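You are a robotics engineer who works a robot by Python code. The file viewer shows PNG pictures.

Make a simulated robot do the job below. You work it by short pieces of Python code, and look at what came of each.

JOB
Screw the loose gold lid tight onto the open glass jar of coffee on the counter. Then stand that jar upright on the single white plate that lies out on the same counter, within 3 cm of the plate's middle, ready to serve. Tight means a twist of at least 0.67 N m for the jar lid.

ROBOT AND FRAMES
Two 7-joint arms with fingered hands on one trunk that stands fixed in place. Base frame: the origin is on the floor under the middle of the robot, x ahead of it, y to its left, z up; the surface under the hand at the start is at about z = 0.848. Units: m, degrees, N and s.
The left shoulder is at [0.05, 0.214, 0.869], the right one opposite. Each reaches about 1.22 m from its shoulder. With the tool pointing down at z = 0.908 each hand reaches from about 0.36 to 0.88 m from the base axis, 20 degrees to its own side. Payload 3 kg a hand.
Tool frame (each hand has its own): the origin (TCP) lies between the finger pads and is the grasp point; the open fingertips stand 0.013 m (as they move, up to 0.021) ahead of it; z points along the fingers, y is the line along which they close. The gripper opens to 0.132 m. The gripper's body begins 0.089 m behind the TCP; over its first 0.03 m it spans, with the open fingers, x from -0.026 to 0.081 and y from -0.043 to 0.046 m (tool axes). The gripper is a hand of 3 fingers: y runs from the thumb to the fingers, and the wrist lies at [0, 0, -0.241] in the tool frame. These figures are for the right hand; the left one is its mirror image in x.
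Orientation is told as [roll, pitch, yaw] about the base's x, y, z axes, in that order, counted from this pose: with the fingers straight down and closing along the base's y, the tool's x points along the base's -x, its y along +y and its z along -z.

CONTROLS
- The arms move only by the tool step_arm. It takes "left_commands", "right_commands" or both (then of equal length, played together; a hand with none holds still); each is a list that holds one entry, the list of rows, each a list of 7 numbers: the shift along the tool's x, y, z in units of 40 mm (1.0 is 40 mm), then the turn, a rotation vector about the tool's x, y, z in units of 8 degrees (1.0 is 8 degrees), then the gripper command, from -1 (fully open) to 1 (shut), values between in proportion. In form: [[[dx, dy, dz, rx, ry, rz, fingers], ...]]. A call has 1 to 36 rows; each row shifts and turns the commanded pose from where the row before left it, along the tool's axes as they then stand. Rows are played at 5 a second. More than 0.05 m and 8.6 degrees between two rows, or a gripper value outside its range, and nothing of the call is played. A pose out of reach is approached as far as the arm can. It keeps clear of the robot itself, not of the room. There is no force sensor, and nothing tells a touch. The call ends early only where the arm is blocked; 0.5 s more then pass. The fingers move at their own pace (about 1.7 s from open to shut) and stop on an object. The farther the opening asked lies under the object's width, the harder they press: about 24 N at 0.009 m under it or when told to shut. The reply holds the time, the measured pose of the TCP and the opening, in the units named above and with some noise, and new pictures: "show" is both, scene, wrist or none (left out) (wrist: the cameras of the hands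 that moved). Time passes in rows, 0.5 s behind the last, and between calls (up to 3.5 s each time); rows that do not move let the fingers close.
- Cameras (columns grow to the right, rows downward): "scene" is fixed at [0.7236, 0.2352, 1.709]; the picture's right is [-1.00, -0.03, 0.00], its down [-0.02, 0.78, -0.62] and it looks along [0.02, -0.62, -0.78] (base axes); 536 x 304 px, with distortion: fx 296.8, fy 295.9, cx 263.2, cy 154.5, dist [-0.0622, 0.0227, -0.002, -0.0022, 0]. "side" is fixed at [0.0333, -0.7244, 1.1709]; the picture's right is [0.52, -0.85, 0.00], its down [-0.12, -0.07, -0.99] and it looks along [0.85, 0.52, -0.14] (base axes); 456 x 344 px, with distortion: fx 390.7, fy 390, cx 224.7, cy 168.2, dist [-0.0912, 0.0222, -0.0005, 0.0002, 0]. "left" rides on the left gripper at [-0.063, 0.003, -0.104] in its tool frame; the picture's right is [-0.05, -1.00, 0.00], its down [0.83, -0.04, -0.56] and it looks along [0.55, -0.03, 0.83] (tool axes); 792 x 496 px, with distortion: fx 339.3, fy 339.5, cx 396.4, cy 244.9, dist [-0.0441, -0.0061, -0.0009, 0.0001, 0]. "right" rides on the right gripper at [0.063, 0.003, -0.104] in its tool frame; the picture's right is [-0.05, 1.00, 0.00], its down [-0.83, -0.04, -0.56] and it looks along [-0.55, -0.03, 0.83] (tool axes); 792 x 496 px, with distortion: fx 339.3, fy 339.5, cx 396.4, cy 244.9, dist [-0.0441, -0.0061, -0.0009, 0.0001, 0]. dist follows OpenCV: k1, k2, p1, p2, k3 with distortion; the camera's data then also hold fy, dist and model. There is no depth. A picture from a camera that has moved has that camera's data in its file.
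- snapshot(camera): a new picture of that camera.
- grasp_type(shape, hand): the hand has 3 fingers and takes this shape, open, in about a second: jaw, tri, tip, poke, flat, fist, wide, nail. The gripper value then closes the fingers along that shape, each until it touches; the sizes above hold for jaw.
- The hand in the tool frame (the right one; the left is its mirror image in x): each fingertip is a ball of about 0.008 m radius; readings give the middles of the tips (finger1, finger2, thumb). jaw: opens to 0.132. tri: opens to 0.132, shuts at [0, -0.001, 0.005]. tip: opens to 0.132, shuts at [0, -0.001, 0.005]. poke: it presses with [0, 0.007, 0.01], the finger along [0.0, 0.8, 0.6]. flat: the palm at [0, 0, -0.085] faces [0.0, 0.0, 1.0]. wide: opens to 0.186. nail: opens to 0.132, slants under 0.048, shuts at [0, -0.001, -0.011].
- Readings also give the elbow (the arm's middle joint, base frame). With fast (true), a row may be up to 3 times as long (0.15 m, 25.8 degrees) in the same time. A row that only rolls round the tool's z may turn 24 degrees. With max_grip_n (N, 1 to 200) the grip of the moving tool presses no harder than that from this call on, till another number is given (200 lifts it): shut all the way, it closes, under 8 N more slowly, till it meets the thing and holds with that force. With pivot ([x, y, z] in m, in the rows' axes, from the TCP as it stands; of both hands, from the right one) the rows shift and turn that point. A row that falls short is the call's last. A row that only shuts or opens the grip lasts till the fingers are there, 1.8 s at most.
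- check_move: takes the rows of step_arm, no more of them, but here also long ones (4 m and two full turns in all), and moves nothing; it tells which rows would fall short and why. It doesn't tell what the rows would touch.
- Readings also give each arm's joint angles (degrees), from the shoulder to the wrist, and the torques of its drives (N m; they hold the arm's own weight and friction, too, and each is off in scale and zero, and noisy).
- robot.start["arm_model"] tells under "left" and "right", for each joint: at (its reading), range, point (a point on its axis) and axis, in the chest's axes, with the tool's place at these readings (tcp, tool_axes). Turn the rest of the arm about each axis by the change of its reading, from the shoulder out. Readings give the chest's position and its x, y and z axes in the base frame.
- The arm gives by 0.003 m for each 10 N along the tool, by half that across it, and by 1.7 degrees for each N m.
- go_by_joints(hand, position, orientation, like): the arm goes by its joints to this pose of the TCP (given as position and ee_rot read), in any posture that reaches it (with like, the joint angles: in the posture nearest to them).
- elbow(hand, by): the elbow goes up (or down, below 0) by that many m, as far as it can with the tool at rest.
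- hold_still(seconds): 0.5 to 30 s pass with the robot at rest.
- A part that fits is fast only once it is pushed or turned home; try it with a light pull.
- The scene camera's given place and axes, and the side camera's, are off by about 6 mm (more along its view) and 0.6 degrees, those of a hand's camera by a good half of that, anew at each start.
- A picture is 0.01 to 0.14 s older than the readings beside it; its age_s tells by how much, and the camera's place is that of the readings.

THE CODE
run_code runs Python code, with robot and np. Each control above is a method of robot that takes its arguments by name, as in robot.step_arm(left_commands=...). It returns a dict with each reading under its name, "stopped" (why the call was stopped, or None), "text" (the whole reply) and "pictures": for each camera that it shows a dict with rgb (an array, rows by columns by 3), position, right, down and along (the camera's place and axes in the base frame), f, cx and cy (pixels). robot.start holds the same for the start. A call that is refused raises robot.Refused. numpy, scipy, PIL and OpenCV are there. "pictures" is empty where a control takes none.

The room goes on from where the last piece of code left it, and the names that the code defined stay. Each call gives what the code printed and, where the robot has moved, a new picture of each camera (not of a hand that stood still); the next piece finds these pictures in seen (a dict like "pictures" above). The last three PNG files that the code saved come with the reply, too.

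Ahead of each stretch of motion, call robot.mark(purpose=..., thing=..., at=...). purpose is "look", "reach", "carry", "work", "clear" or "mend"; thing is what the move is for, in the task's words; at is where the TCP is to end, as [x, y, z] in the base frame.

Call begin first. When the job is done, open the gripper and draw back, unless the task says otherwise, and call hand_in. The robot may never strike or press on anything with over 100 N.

Request:
begin()

```text
The code runs in /workdir/runs/start0.
clock: 0.0
left_position: [0.531, -0.0301, 1.1098]
left_ee_rot: [0.1, 0.0, -26.1]
left_gripper_width: 0.1319
left_shape: jaw
left_fingertips: [[-0.0117, 0.0741, 0.0047], [0.0125, 0.0742, 0.0056], [-0.0001, -0.0757, 0.0037]]
left_joint angles: [-30.2, 7.3, 2.3, 16.1, -4.2, 31.2, 92.1]
left_joint torques: [0.34, -14.65, -2.8, -4.43, -0.12, 0.27, -0.01]
left_elbow: [0.3165, 0.0869, 1.4404]
right_position: [0.4399, -0.5017, 1.1591]
right_ee_rot: [0.0, 0.0, -26.1]
right_gripper_width: 0.132
right_shape: jaw
right_fingertips: [[0.0121, 0.0738, 0.0053], [-0.0115, 0.0734, 0.0053], [-0.0009, -0.0748, 0.0048]]
right_joint angles: [33.7, 4.6, 1.7, 16.8, -3.3, 32.9, -98.9]
right_joint torques: [0.46, -13.44, -0.97, -4.21, 0.05, 0.15, 0.04]
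right_elbow: [0.2344, -0.3596, 1.4723]
chest position: [0.0001, 0.0004, 0.9538]
chest axes: [[1.0, 0.0, 0.0], [0.0, 1.0, 0.0], [0.0, 0.0, 1.0]]
at 0 s; pictures: scene, right, left, side
```

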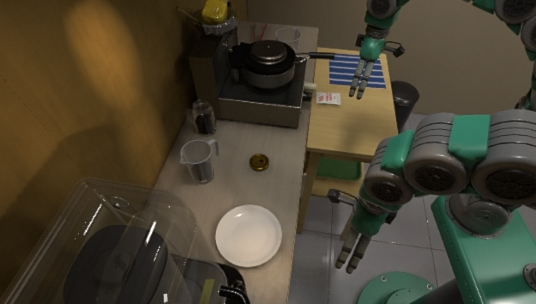

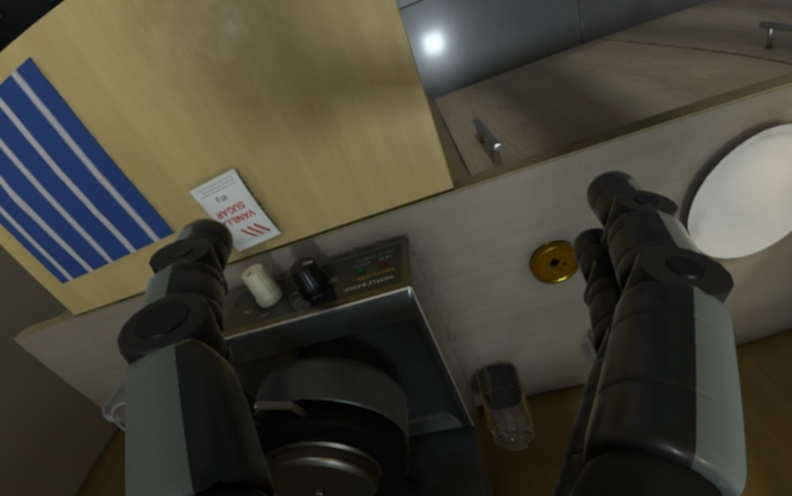

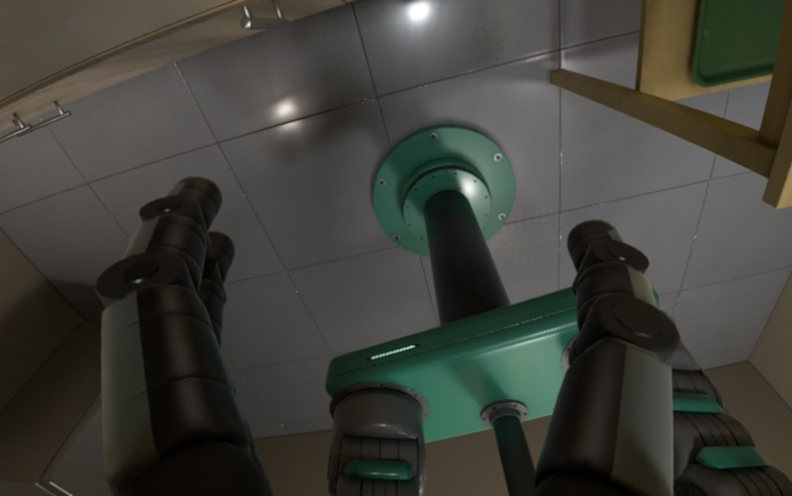

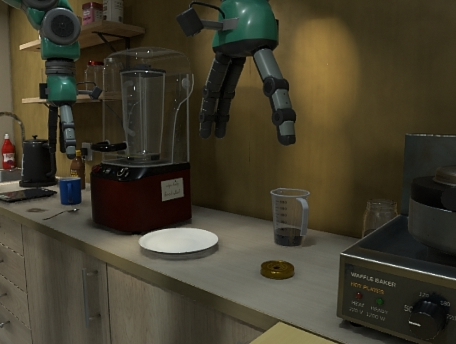

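```python
import numpy as np, cv2, json
from PIL import Image
S=robot.start
print(S.keys())
for k,v in S['pictures'].items():
    print(k,{a:(b if a!='rgb' else b.shape) for a,b in v.items()})
print(json.dumps(S['arm_model'],default=lambda o:np.array(o).tolist()))
def crop(p,x0,y0,x1,y1,s,name,gain=1.0):
    im=p['rgb'][y0:y1,x0:x1].astype(float)
    im=255*(im/255)**(1/gain)
    im=cv2.resize(im.clip(0,255).astype(np.uint8),None,fx=s,fy=s,interpolation=cv2.INTER_CUBIC)
    Image.fromarray(im).save(name)
P=S['pictures']
crop(P['scene'],150,60,350,290,5,'a.png',1.5)
crop(P['side'],120,160,456,344,4,'b.png',1.5)
crop(P['right'],430,200,650,470,4,'c.png',1.6)
```

```text
dict_keys(['stopped', 'text', 'clock', 'left_position', 'left_ee_rot', 'left_gripper_width', 'left_shape', 'left_fingertips', 'left_joint angles', 'left_joint torques', 'left_elbow', 'right_position', 'right_ee_rot', 'right_gripper_width', 'right_shape', 'right_fingertips', 'right_joint angles', 'right_joint torques', 'right_elbow', 'chest position', 'chest axes', 'pictures', 'arm_model'])
scene {'position': array([0.7236, 0.2352, 1.709 ]), 'right': array([-0.9997, -0.0253,  0.    ]), 'down': array([-0.0198,  0.7837, -0.6208]), 'along': array([ 0.0157, -0.6206, -0.784 ]), 'f': 296.8, 'cx': 263.2, 'cy': 154.5, 'fy': 295.9, 'dist': array([-0.0622,  0.0227, -0.002 , -0.0022,  0.    ]), 'model': 'radial', 'age_s': 0.115, 'rgb': (304, 536, 3)}
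right {'position': array([ 0.3855, -0.4716,  1.2626]), 'right': array([4.868e-01, 8.735e-01, 3.000e-04]), 'down': array([ 0.7261, -0.4048,  0.5557]), 'along': array([ 0.4856, -0.2703, -0.8314]), 'f': 339.3, 'cx': 396.4, 'cy': 244.9, 'fy': 339.5, 'dist': array([-0.0441, -0.0061, -0.0009,  0.0001,  0.    ]), 'model': 'radial', 'age_s': 0.117, 'rgb': (496, 792, 3)}
left {'position': array([ 0.5896, -0.0554,  1.2125]), 'right': array([-0.3927, -0.9197, -0.001 ]), 'down': array([-0.7649,  0.3261,  0.5556]), 'along': array([-0.5106,  0.2189, -0.8315]), 'f': 339.3, 'cx': 396.4, 'cy': 244.9, 'fy': 339.5, 'dist': array([-0.0441, -0.0061, -0.0009,  0.0001,  0.    ]), 'model': 'radial', 'age_s': 0.121, 'rgb': (496, 792, 3)}
side {'position': array([ 0.0333, -0.7244,  1.1709]), 'right': array([ 0.5205, -0.8538,  0.    ]), 'down': array([-0.1154, -0.0704, -0.9908]), 'along': array([ 0.846 ,  0.5158, -0.1352]), 'f': 390.7, 'cx': 224.7, 'cy': 168.2, 'fy': 390.0, 'dist': array([-0.0912,  0.0222, -0.0005,  0.0002,  0.    ]), 'model': 'radial', 'age_s': 0.12, 'rgb': (344, 456, 3)}
{"left": {"at": [-30.19, 7.28, 2.28, 16.15, -4.24, 31.17, 92.13], "range": [[-141.0, 141.0], [-24.0, 37.0], [-36.0, 36.0], [-17.0, 37.0], [-164.0, 164.0], [-39.0, 39.0], [-172.0, 172.0]], "point": [[0.05, 0.2137, -0.085], [0.0748, 0.1993, 0.1485], [0.125, 0.1736, 0.2891], [0.3146, 0.0874, 0.4882], [0.3812, 0.0516, 0.4929], [0.5324, -0.0295, 0.3968], [0.5324, -0.0295, 0.3368]], "axis": [[0.0, 0.0, 1.0], [1.5087, 2.5931, 0.0], [-1.6046, 0.9335, 0.7442], [1.903, 3.5059, -0.2948], [-0.8794, 0.4722, -0.0609], [1.4193, 2.6431, 0.0002], [0.0001, -0.0001, 1.0]], "slides": [false, false, false, false, false, false, false], "tcp": [0.5324, -0.0295, 0.1555], "tool_axes": [[-0.898, 0.4399, 0.0001], [0.4399, 0.898, 0.0001],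 [-0.0001, 0.0001, -1.0]]}, "right": {"at": [33.68, 4.61, 1.68, 16.83, -3.3, 32.95, -98.87], "range": [[-141.0, 141.0], [-24.0, 37.0], [-36.0, 36.0], [-17.0, 37.0], [-164.0, 164.0], [-39.0, 39.0], [-172.0, 172.0]], "point": [[0.05, -0.2138, -0.085], [0.0652, -0.2239, 0.1503], [0.094, -0.2458, 0.2974], [0.236, -0.3587, 0.5198], [0.2973, -0.4016, 0.5314], [0.4407, -0.502, 0.4469], [0.4407, -0.502, 0.3869]], "axis": [[0.0, 0.0, -1.0], [1.6637, 2.4964, 0.0], [1.6161, -1.077, -0.4777], [2.2611, 3.2917, 0.2281], [0.8095, -0.5667, 0.1535], [1.7205, 2.4576, 0.0002], [0.0, 0.0001, -1.0]], "slides": [false, false, false, false, false, false, false], "tcp": [0.4407, -0.5019, 0.2056], "tool_axes": [[-0.8978, 0.4403, 0.0001], [0.4403, 0.8978, 0.0001], [0.0, 0.0001, -1.0]]}}
at 0 s; pictures: a.png, b.png, c.png
```

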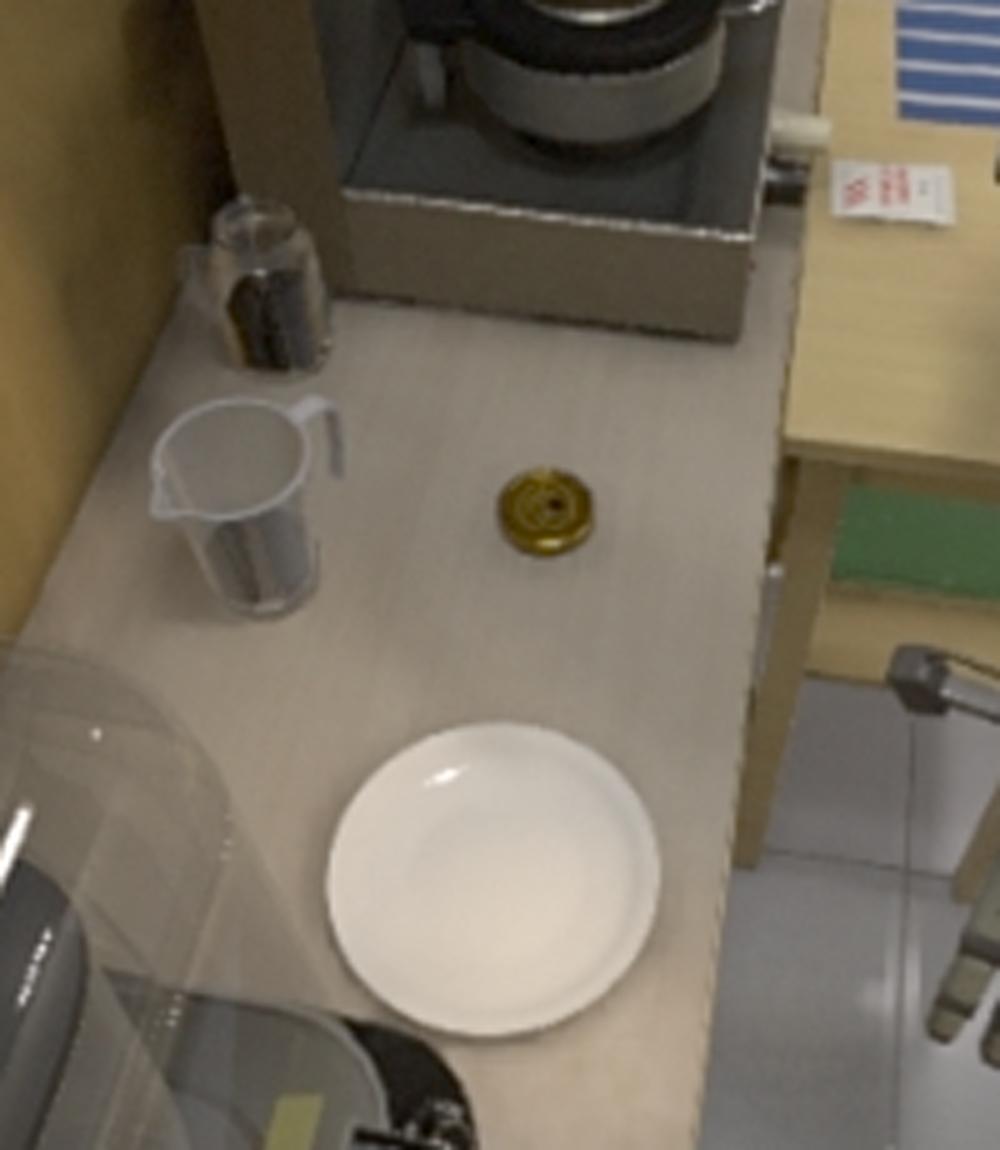

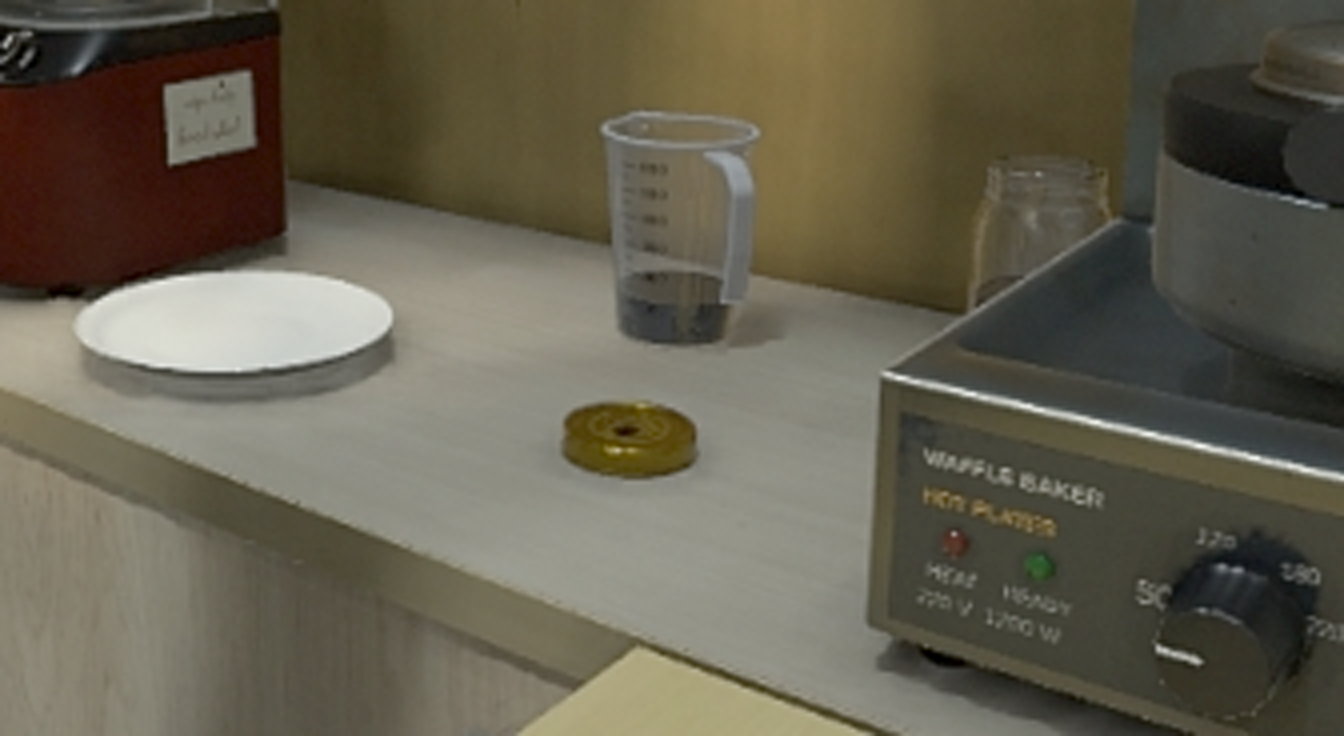

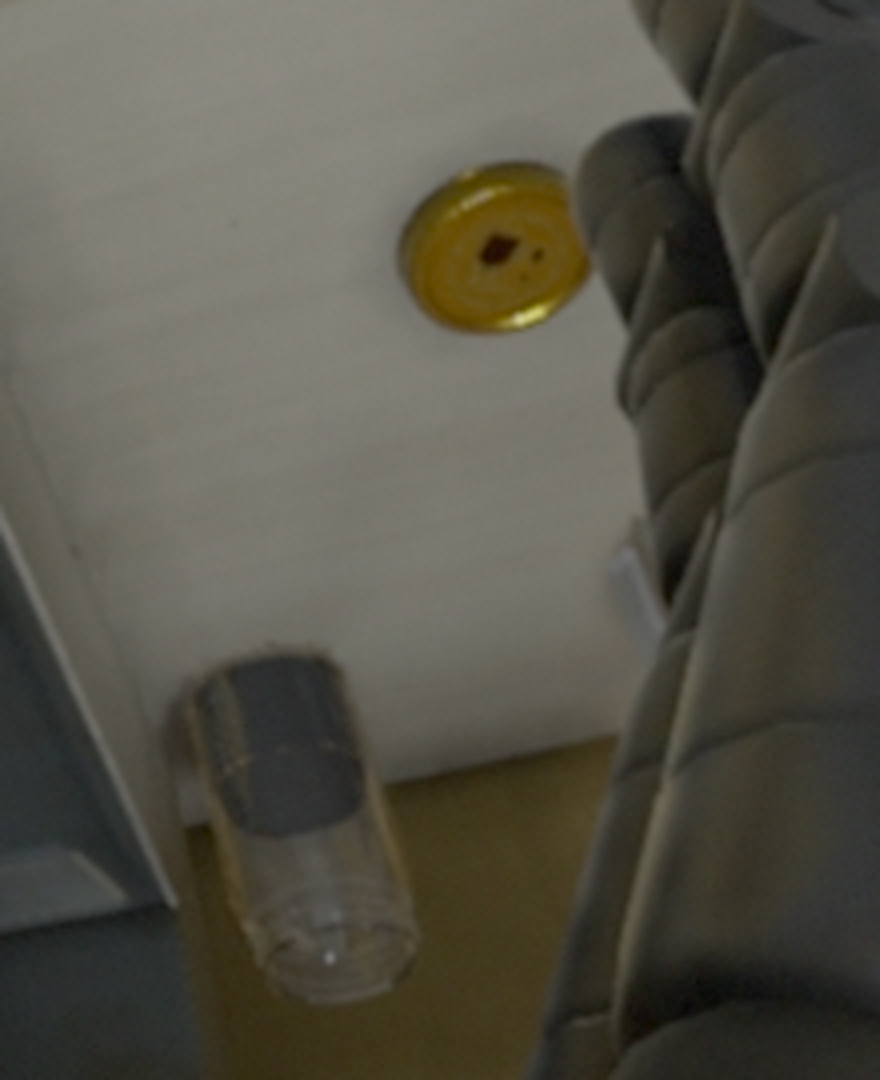

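```python
from scipy.spatial.transform import Rotation as Rot
from scipy.optimize import least_squares
def K(p): return np.array([[p['f'],0,p['cx']],[0,p['fy'],p['cy']],[0,0,1.]])
def RC(p): return np.array([p['right'],p['down'],p['along']])
def ray(p,u,v):
    x=cv2.undistortPointsIter(np.array([[[u,v]]],float),K(p),np.array(p['dist']),None,None,(3,50,1e-9))[0,0]
    d=RC(p).T@np.array([x[0],x[1],1.]); return np.array(p['position']),d/np.linalg.norm(d)
def proj(p,X):
    X=np.atleast_2d(X); c=(X-p['position'])@RC(p).T
    uv,_=cv2.projectPoints(c.astype(float),np.zeros(3),np.zeros(3),K(p),np.array(p['dist'])); return uv[:,0]
def onz(p,u,v,z):
    o,d=ray(p,u,v); return o+d*(z-o[2])/d[2]
def tri(obs):
    A=np.zeros((3,3));b=np.zeros(3);rs=[]
    for p,u,v in obs:
        o,d=ray(p,u,v);M=np.eye(3)-np.outer(d,d);A+=M;b+=M@o;rs.append((o,M))
    X=np.linalg.solve(A,b); return X,[round(float(np.linalg.norm(M@(X-o))),4) for o,M in rs]
def avg(cam,n=8):
    ps=[robot.snapshot(camera=cam)['pictures'][cam] for i in range(n)]
    p=dict(ps[0]); p['rgb']=np.mean([q['rgb'] for q in ps],0)
    for k in ['position','right','down','along']: p[k]=np.mean([q[k] for q in ps],0)
    return p
np.set_printoptions(precision=4,suppress=True)
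A0={c:avg(c,6) for c in ['scene','side','right']}
print(robot.snapshot(camera='scene')['clock'] if 'clock' in robot.snapshot(camera='scene') else None)
def c2(x,y,x0,y0,s): return (x0+(x+.5)/s-.5,y0+(y+.5)/s-.5)
sc=lambda x,y:(A0['scene'],)+c2(x,y,150,60,5)
sd=lambda x,y:(A0['side'],)+c2(x,y,120,160,4)
rt=lambda x,y:(A0['right'],)+c2(x,y,430,200,4)
print('lid spot',tri([sc(554,504),sd(627,431),rt(497,249)]))
print('lid top',tri([sc(546,504),sd(630,425),rt(501,260)]))
print('jar top',tri([sc(253,225),sd(1047,166),rt(341,960)]))
print('plate',tri([sc(494,876),sd(235,321)]))
print('cup top',tri([sc(232,458),sd(682,130)]))
print('cup bot',tri([sc(268,575),sd(675,330)]))
print('wb corner',tri([sc(752,237),sd(885,375),(A0['right'],410,288)]))
print('wb corner back',tri([sc(345,190),sd(1118,222),(A0['right'],474,427)]))
print('table corner',tri([sc(785,437),sd(640,648),(A0['right'],453,188)]))
crop(A0['scene'],175,85,235,145,14,'a.png',1.6)
crop(A0['side'],350,190,410,250,14,'b.png',1.6)
crop(A0['right'],460,350,560,460,9,'c.png',1.9)
```

```text
None
lid spot (array([ 0.7537, -0.4121,  0.8588]), [0.0039, 0.004, 0.0068])
lid top (array([ 0.7592, -0.4117,  0.8596]), [0.0038, 0.0036, 0.0065])
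jar top (array([ 0.9774, -0.5774,  0.9773]), [0.0056, 0.0048, 0.0095])
plate (array([ 0.7795, -0.1292,  0.8577]), [0.0031, 0.0031])
cup top (array([ 0.9542, -0.3567,  0.9743]), [0.0021, 0.0021])
cup bot (array([ 0.9522, -0.3565,  0.8419]), [0.0019, 0.0019])
wb corner (array([ 0.6118, -0.5812,  0.9651]), [0.0031, 0.0038, 0.0059])
wb corner back (array([ 0.9174, -0.6261,  0.9671]), [0.0044, 0.0084, 0.0119])
table corner (array([ 0.581 , -0.4954,  0.8408]), [0.0053, 0.0025, 0.0069])
at 0 s; pictures: a.png, b.png, c.png
```

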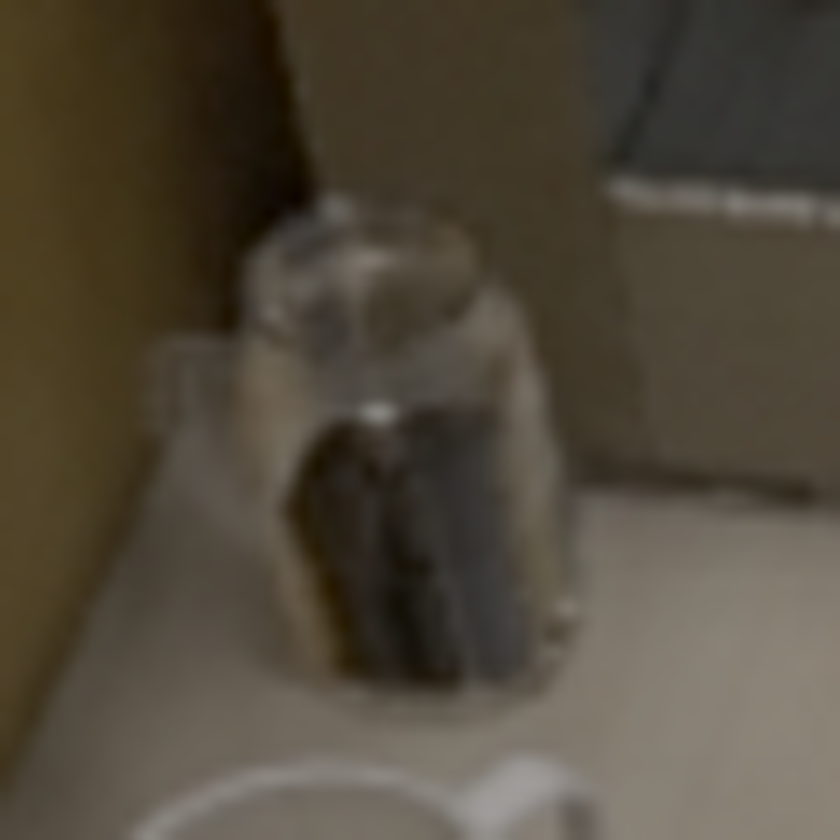

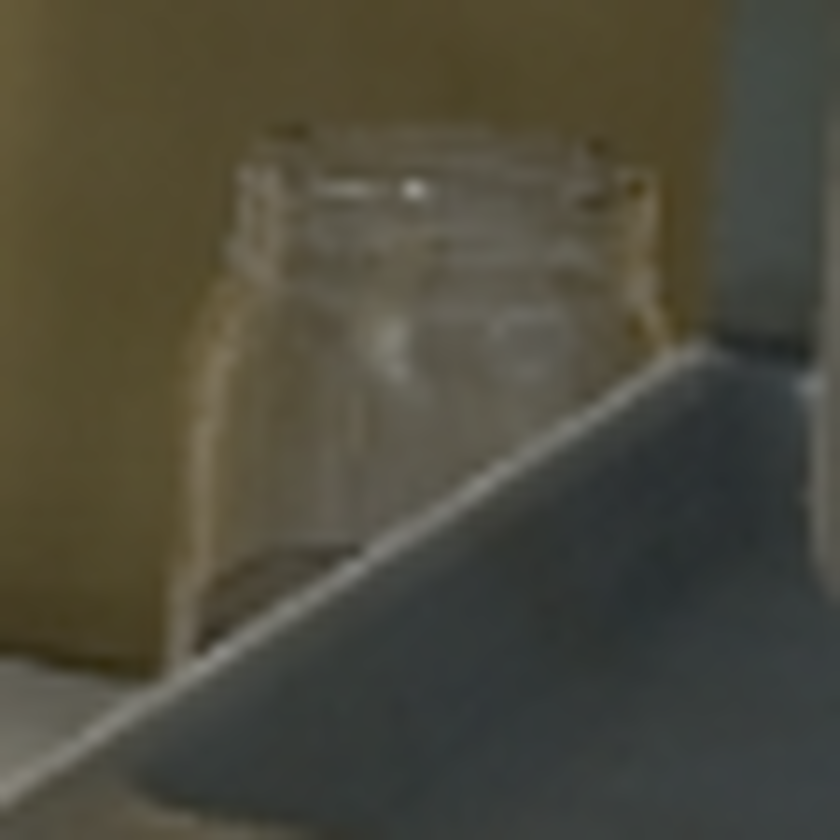

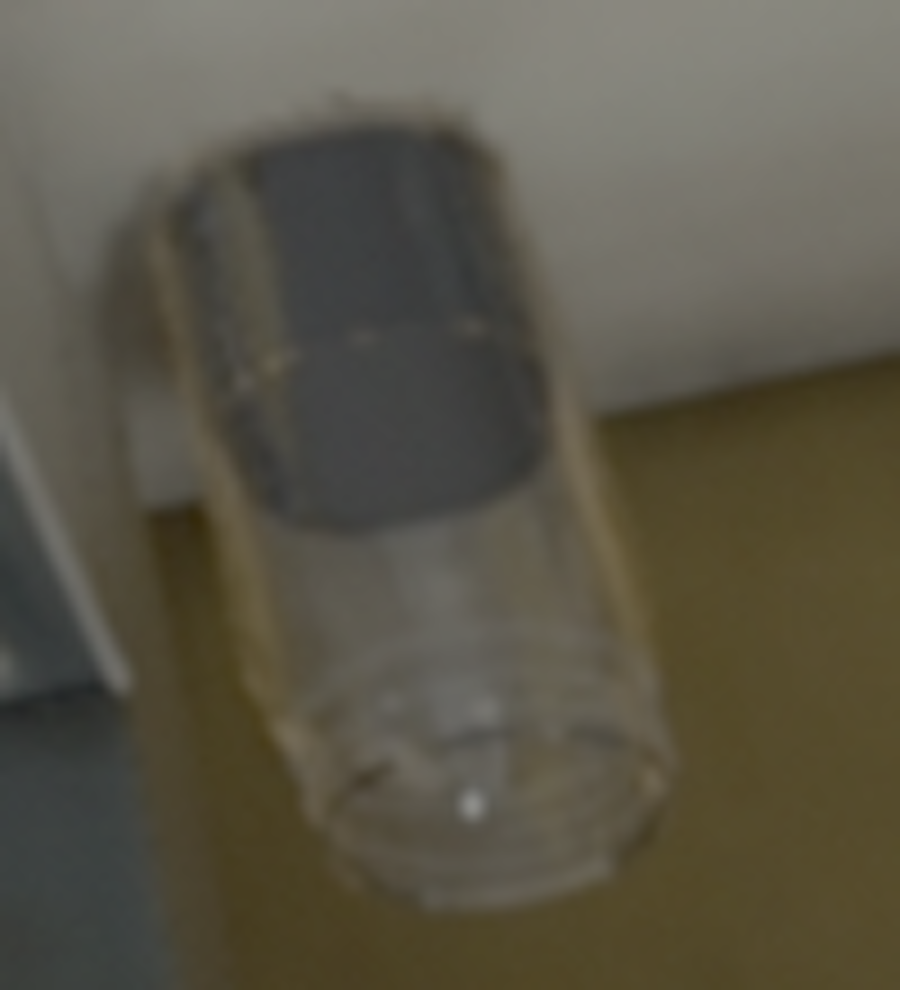

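```python
def topmap(p,z,x0=0.5,x1=1.15,y0=-0.8,y1=0.15,res=0.001,gain=1.6):
    xs=np.arange(x1,x0,-res);ys=np.arange(y1,y0,-res)
    X,Y=np.meshgrid(xs,ys,indexing='ij')
    uv=proj(p,np.c_[X.ravel(),Y.ravel(),np.full(X.size,z)]).reshape(X.shape+(2,)).astype(np.float32)
    im=cv2.remap(p['rgb'].astype(np.float32),uv[...,0],uv[...,1],cv2.INTER_CUBIC)
    im=(255*(im.clip(0,255)/255)**(1/gain)).astype(np.uint8).copy()
    for x in np.arange(np.ceil(x0*10)/10,x1,0.1):
        r=int(round((x1-x)/res));cv2.line(im,(0,r),(im.shape[1],r),(0,255,255),1);cv2.putText(im,'%.1f'%x,(2,r-2),0,.4,(0,255,255))
    for y in np.arange(np.ceil(y0*10)/10,y1,0.1):
        c=int(round((y1-y)/res));cv2.line(im,(c,0),(c,im.shape[0]),(0,255,255),1);cv2.putText(im,'%.1f'%y,(c+2,12),0,.4,(0,255,255))
    return im
Image.fromarray(topmap(A0['scene'],0.846)).save('a.png')
Image.fromarray(topmap(A0['right'],0.846)).save('b.png')
crop(A0['scene'],150,0,400,170,5,'c.png',1.8)
AM=S['arm_model'];CH=np.array([0,0,0.954])
def fk(h,q,pts=False):
    m=AM[h];R=np.eye(3);t=np.zeros(3);out=[]
    for i in range(7):
        a=np.array(m['axis'][i]);p=np.array(m['point'][i]);out.append(R@p+t+CH)
        Ri=Rot.from_rotvec(a*np.radians(q[i]-m['at'][i])).as_matrix()
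        t=R@(p-Ri@p)+t;R=R@Ri
    T=R@np.array(m['tcp'])+t+CH;Rt=R@np.array(m['tool_axes']).T
    return (T,Rt,np.array(out)) if pts else (T,Rt)
R0=np.diag([-1.,1,-1])
def e2R(e): return Rot.from_euler('xyz',e,degrees=True).as_matrix()@R0
def R2e(R): return Rot.from_matrix(R@R0.T).as_euler('xyz',degrees=True)
print(fk('right',S['right_joint angles'],True),e2R(S['right_ee_rot']))
def ik(h,T,R,q0=None,n=1):
    m=AM[h];lo,hi=np.array(m['range']).T
    best=None
    for k in range(n):
        qs=np.array(m['at'] if q0 is None else q0) if k==0 else lo+(hi-lo)*np.random.rand(7)
        qs=np.clip(qs,lo+.01,hi-.01)
        def f(q):
            t,r=fk(h,q);return np.r_[(t-T)*10,Rot.from_matrix(r@R.T).as_rotvec(),1e-4*(q-qs)*np.linalg.norm(m['axis'],axis=1)]
        s=least_squares(f,qs,bounds=(lo,hi))
        e=np.linalg.norm(s.fun[:6])
        if best is None or e<best[1]: best=(s.x,e)
        if e<3e-3:break
    return best
for h in ['left','right']:
    print(h,ik(h,np.array([0.757,-0.412,0.858]),e2R([0,0,-30]),n=4))
```

```text
(array([ 0.4416, -0.5028,  1.1604]), array([[-0.8977,  0.4404,  0.0047],
       [ 0.4404,  0.8978, -0.0023],
       [-0.0052, -0.    , -1.    ]]), array([[ 0.05  , -0.2138,  0.869 ],
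       [ 0.0652, -0.2239,  1.1043],
       [ 0.0939, -0.2458,  1.2514],
       [ 0.2357, -0.3588,  1.4739],
       [ 0.2969, -0.4017,  1.4857],
       [ 0.4405, -0.5023,  1.4017],
       [ 0.4408, -0.5024,  1.3417]])) [[-0.898   0.4399  0.    ]
 [ 0.4399  0.898   0.    ]
 [ 0.      0.     -1.    ]]
left (array([-42.4473,  26.6208,   0.4796,  -1.9611,  -0.1177,  20.8204,
       101.4457]), np.float64(0.9536802717727438))
right (array([ 14.9528,  24.6392,   0.3462,  -2.1147,  -0.2036,  36.3757,
       -75.712 ]), np.float64(0.10295956217853917))
at 0 s; pictures: a.png, b.png, c.png
```

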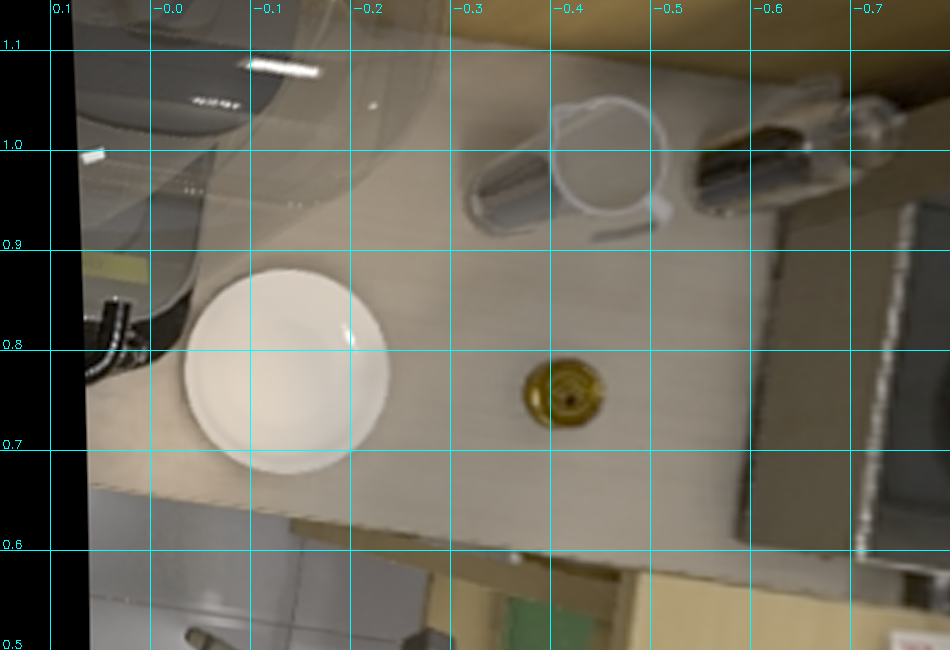

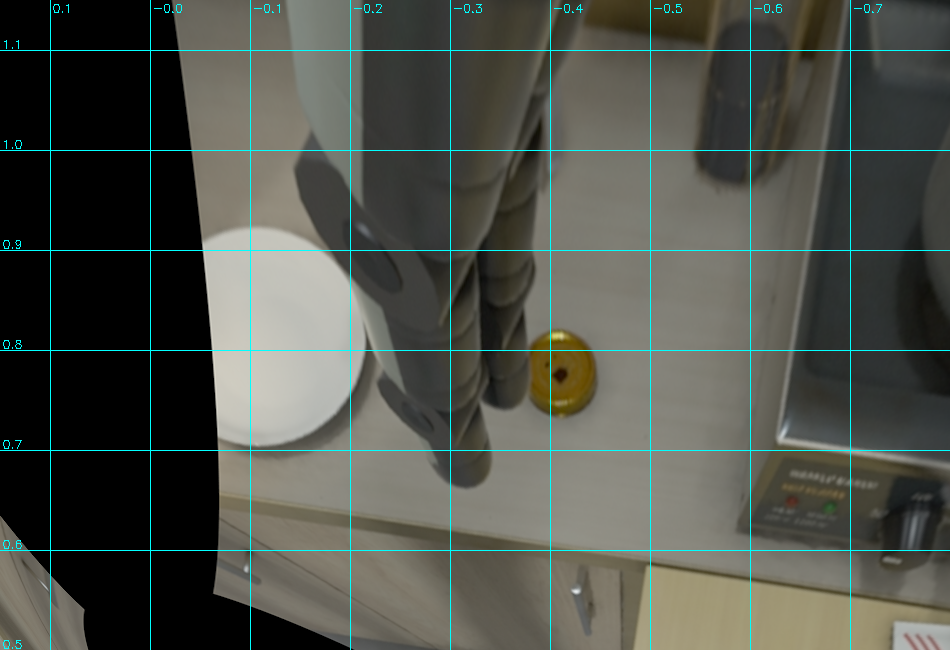

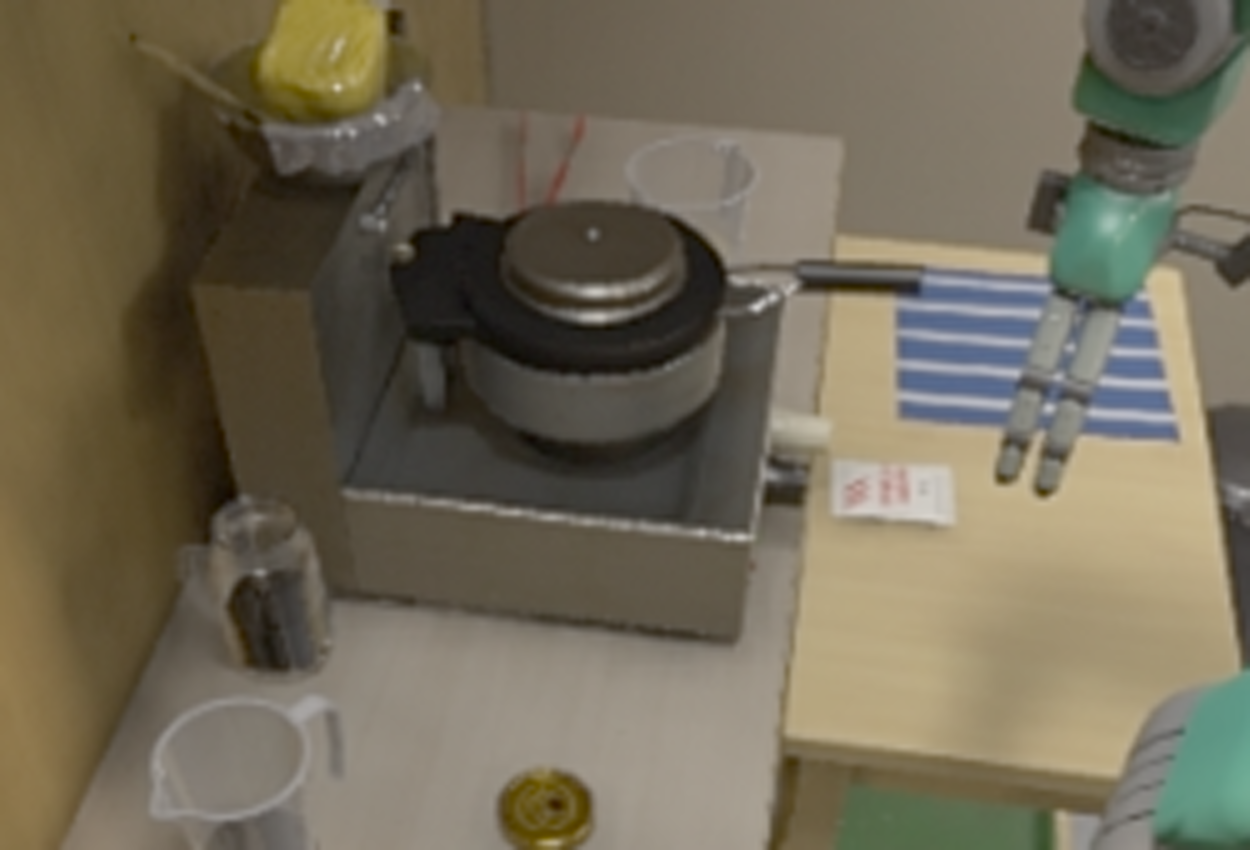

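```python
CMD={h:(np.array(S[h+'_position']),e2R(S[h+'_ee_rot'])) for h in ['left','right']}
def row(a,b,g):
    return list(a[1].T@(b[0]-a[0])/0.04)+list(np.degrees(Rot.from_matrix(a[1].T@b[1]).as_rotvec())/8)+[g]
def chk(h,poses,start=None,g=-1):
    a=start or CMD[h];rows=[]
    for b in poses: rows.append([float(x) for x in row(a,b,g)]);a=b
    try: r=robot.check_move(**{h+'_commands':[rows]})
    except robot.Refused as e: return 'REFUSED '+str(e)
    return r['text']
def Raz(az,el,roll=0):
    # tool z toward azimuth az, el degrees below level; roll 0: tool x up-ish side = camera of right hand on top
    a,e=np.radians([az,el]);z=np.array([np.cos(a)*np.cos(e),np.sin(a)*np.cos(e),-np.sin(e)])
    y=np.array([-np.sin(a),np.cos(a),0]);x=np.cross(y,z)
    return np.c_[x,y,z]@Rot.from_euler('z',roll,degrees=True).as_matrix()
print(Raz(0,90),Raz(0,0))
for el in [0,15,30,45]:
  for roll in [0]:
    print(el,roll,chk('right',[(np.array([0.977,-0.577,0.95]),Raz(-21,el,roll))]))
for el in [90,80,70]:
    print('lid',el,chk('right',[(np.array([0.757,-0.412,0.862]),Raz(-16,el,0))]))
```

```text
[[-1.  0.  0.]
 [ 0.  1.  0.]
 [-0.  0. -1.]] [[ 0.  0.  1.]
 [ 0.  1.  0.]
 [-1.  0.  0.]]
0 0 every row is in reach
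right fingertips at the last pose, as now bent (base frame): [[1.009, -0.51, 0.938], [1.009, -0.51, 0.962], [0.955, -0.649, 0.95]]
15 0 every row is in reach
right fingertips at the last pose, as now bent (base frame): [[1.006, -0.509, 0.937], [1.012, -0.511, 0.961], [0.954, -0.649, 0.949]]
30 0 every row is in reach
right fingertips at the last pose, as now bent (base frame): [[1.003, -0.508, 0.937], [1.014, -0.512, 0.958], [0.954, -0.649, 0.948]]
45 0 every row is in reach
right fingertips at the last pose, as now bent (base frame): [[1.0, -0.507, 0.938], [1.016, -0.513, 0.955], [0.954, -0.648, 0.947]]
lid 90 every row is in reach
right fingertips at the last pose, as now bent (base frame): [[0.767, -0.338, 0.857], [0.79, -0.344, 0.857], [0.737, -0.484, 0.858]]
lid 80 every row is in reach
right fingertips at the last pose, as now bent (base frame): [[0.768, -0.338, 0.855], [0.79, -0.345, 0.859], [0.738, -0.485, 0.858]]
lid 70 every row is in reach
right fingertips at the last pose, as now bent (base frame): [[0.769, -0.339, 0.853], [0.791, -0.345, 0.862], [0.738, -0.485, 0.858]]
at 0 s; pictures: scene, side
```

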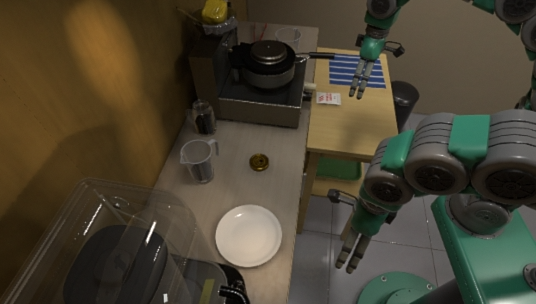

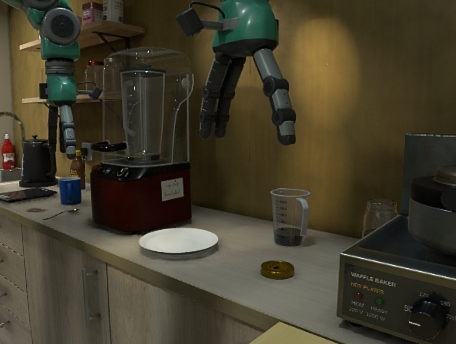

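```python
def ok(h,poses,start=None):
    t=chk(h,poses,start); return 'ok' if t.startswith('every row') else t.split('\n')[0][:200]
for az in [-20,-35,-50,-65]:
    for el in [0,20,40,55,70]:
        print('R jar',az,el,ok('right',[(np.array([0.977,-0.577,0.95]),Raz(az,el,0))]))
for el in [90,75,60,45]:
    print('L lid',el,ok('left',[(np.array([0.757,-0.412,0.862]),Raz(-41,el,0))]))
for el in [0,20]:
    print('L jar',el,ok('left',[(np.array([0.977,-0.577,0.95]),Raz(-41,el,0))]))
```

```text
R jar -20 0 ok
R jar -20 20 ok
R jar -20 40 ok
R jar -20 55 right hand would fall short: row 1 (row 1: the arm can't take that pose from this posture; short by 0.073 m and 4.0 degrees; no clear posture reaches the last pose from here; it does with the tool tur
R jar -20 70 right hand would fall short: row 1 (row 1: joint 6 at its end (1 is at the shoulder); short by 0.195 m and 7.0 degrees; no clear posture reaches the last pose from here; it does with the tool turned b
R jar -35 0 ok
R jar -35 20 ok
R jar -35 40 ok
R jar -35 55 right hand would fall short: row 1 (row 1: the arm can't take that pose from this posture; short by 0.082 m and 5.0 degrees; no clear posture reaches the last pose from here; it does with the tool tur
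R jar -35 70 right hand would fall short: row 1 (row 1: the arm can't take that pose from this posture; short by 0.195 m and 7.0 degrees; no clear posture reaches the last pose from here; it does with the tool tur
R jar -50 0 ok
R jar -50 20 ok
R jar -50 40 right hand would fall short: row 1 (row 1: the arm can't take that pose from this posture; short by 0.013 m and 1.0 degrees; no clear posture reaches the last pose from here; it does with the tool tur
R jar -50 55 right hand would fall short: row 1 (row 1: the arm can't take that pose from this posture; short by 0.104 m and 7.0 degrees; no clear posture reaches the last pose from here; it does with the tool tur
R jar -50 70 right hand would fall short: row 1 (row 1: joint 6 at its end (1 is at the shoulder); short by 0.202 m and 10.0 degrees; no clear posture reaches the last pose from here; it does with the tool turned 
R jar -65 0 right hand would fall short: row 1 (row 1: the arm can't take that pose from this posture; short by 0.005 m and 1.0 degrees; no clear posture reaches the last pose from here; it does with the tool tur
R jar -65 20 right hand would fall short: row 1 (row 1: the arm can't take that pose from this posture; short by 0.014 m and 2.0 degrees; no clear posture reaches the last pose from here; it does with the tool tur
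R jar -65 40 right hand would fall short: row 1 (row 1: the arm can't take that pose from this posture; short by 0.065 m and 7.0 degrees; no clear posture reaches the last pose from here; it does with the tool tur
R jar -65 55 right hand would fall short: row 1 (row 1: the arm can't take that pose from this posture; short by 0.136 m and 13.0 degrees; no clear posture reaches the last pose from here; it does with the tool tu
R jar -65 70 right hand would fall short: row 1 (row 1: joint 6 at its end (1 is at the shoulder); short by 0.212 m and 16.0 degrees; no clear posture reaches the last pose from here; it does with the tool turned 
L lid 90 left hand would fall short: row 1 (row 1: joint 6 at its end (1 is at the shoulder); short by 0.214 m and 6.0 degrees; no clear posture reaches the last pose from here; it does with the tool turned by
L lid 75 left hand would fall short: row 1 (row 1: the arm can't take that pose from this posture; short by 0.122 m and 5.0 degrees; no clear posture reaches the last pose from here; it does with the tool turn
L lid 60 ok
L lid 45 ok
L jar 0 left hand would fall short: row 1 (row 1: the arm can't take that pose from this posture; short by 0.144 m and 18.0 degrees; no clear posture reaches the last pose from here)
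L jar 20 left hand would fall short: row 1 (row 1: the arm can't take that pose from this posture; short by 0.218 m and 21.0 degrees; no clear posture reaches the last pose from here)
at 0 s; pictures: scene, side
```

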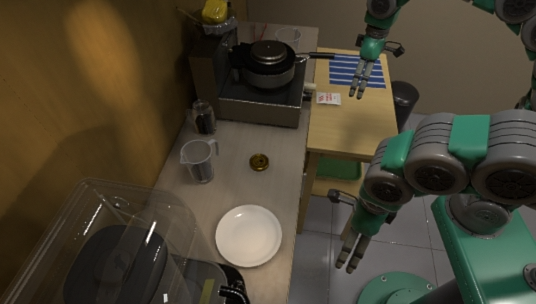

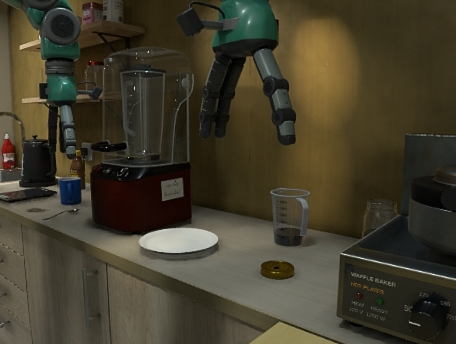

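```python
def tips(r,h):
    T=np.array(r[h+'_position']);R=e2R(r[h+'_ee_rot']);return T+np.array(r[h+'_fingertips'])@R.T
def view(p,box,s,name=None,gain=1.6,pts=[],lines=[]):
    x0,y0,x1,y1=box
    im=255*(p['rgb'][y0:y1,x0:x1].astype(float)/255)**(1/gain)
    im=cv2.resize(im.astype(np.float32),None,fx=s,fy=s,interpolation=cv2.INTER_CUBIC).clip(0,255).astype(np.uint8).copy()
    f=lambda X:((proj(p,np.array(X))-[x0,y0]+.5)*s-.5)
    if len(pts):
        for u in f(pts): cv2.drawMarker(im,(int(round(u[0])),int(round(u[1]))),(255,0,0),cv2.MARKER_CROSS,8,1)
    for L in lines:
        cv2.polylines(im,[np.round(f(L)*16).astype(np.int32)],False,(0,255,255),1,cv2.LINE_AA,4)
    if name: Image.fromarray(im).save(name)
    return im
kp=np.r_[tips(S,'left'),tips(S,'right'),[P['left']['position'],P['right']['position']]]
view(A0['scene'],(320,0,430,110),9,'a.png',1.7,kp)
view(A0['scene'],(320,170,430,280),9,'b.png',1.7,kp)
view(A0['side'],(10,0,320,170),5,'c.png',1.7,kp)
```

```text
at 0 s; pictures: a.png, b.png, c.png
```

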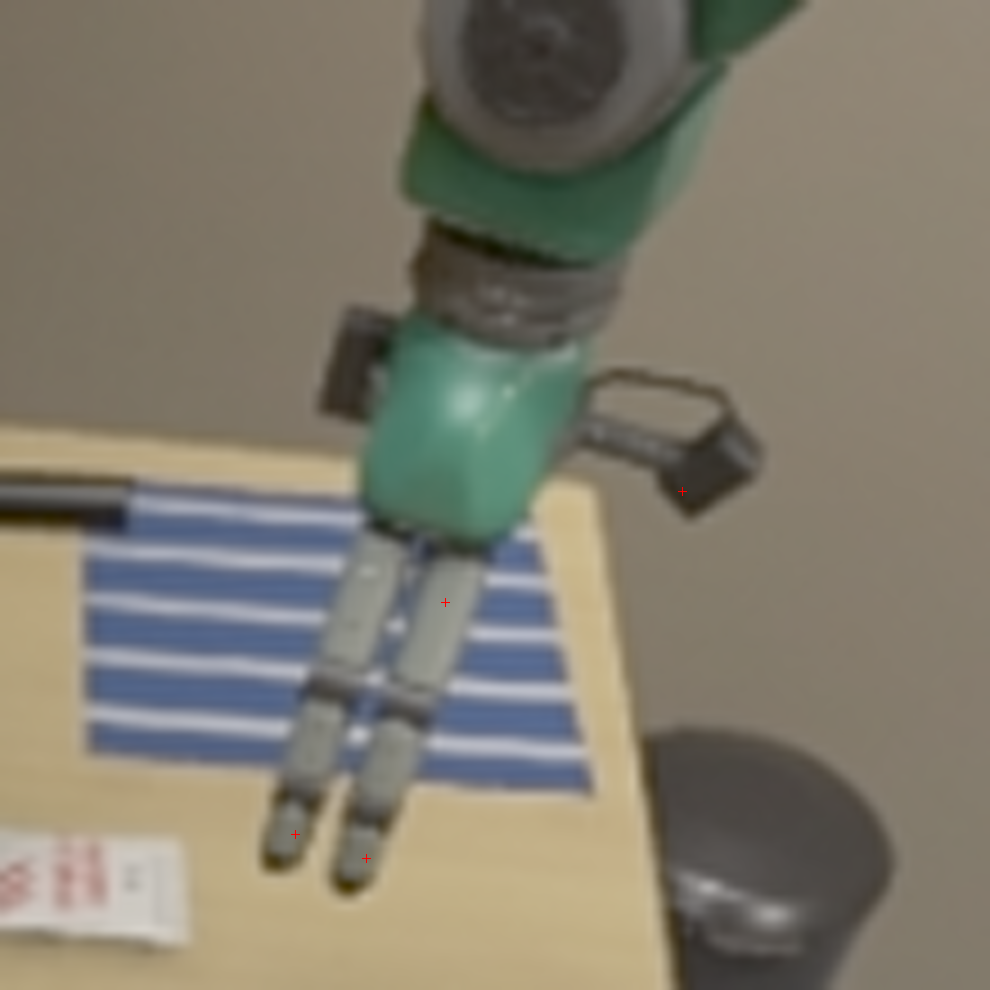

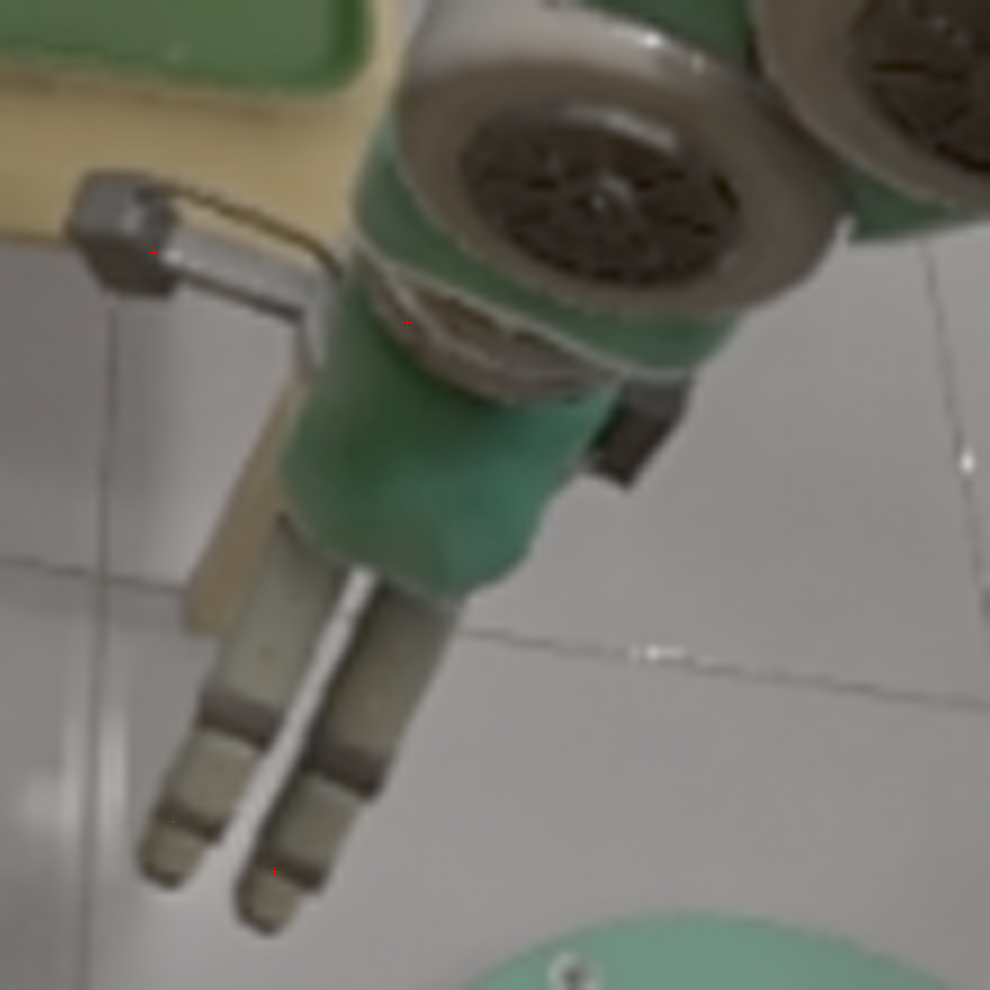

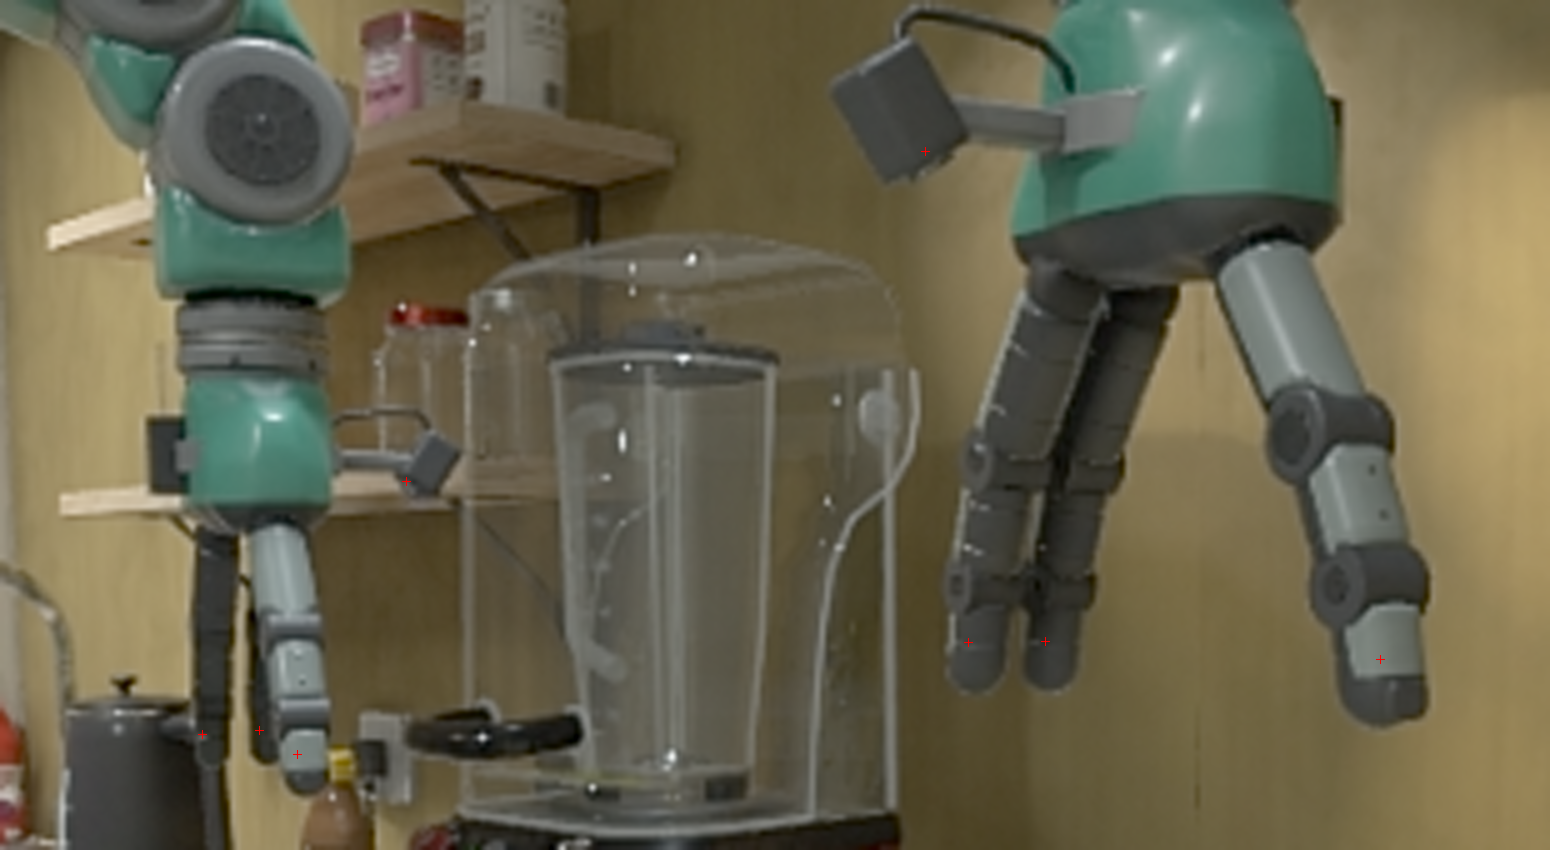

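```python
A0['left']=avg('left',6)
def ball(p,c,r=0.008):
    d=c-p['position'];L=np.linalg.norm(d);d/=L;a=np.cross(d,[0.3,0.1,1]);a/=np.linalg.norm(a);b=np.cross(d,a)
    t=np.linspace(0,2*np.pi,40)[:,None];return c+r/np.sqrt(1-(r/L)**2)*(np.cos(t)*a+np.sin(t)*b)
ims=[]
for h in ['right','left']:
    tp=tips(S,h);p=A0[h]
    b1,b2=((150,190,290,300),(540,160,680,270)) if h=='right' else ((130,165,270,275),(530,190,670,300))
    ims.append(np.hstack([view(p,b,5,None,1.9,tp,[ball(p,c) for c in tp]) for b in (b1,b2)]))
Image.fromarray(np.vstack(ims)).save('a.png')
view(A0['right'],(160,140,520,440),4,'b.png',1.6)
view(A0['scene'],(200,70,360,210),8,'c.png',1.6)
```

```text
at 0 s; pictures: a.png, b.png, c.png
```

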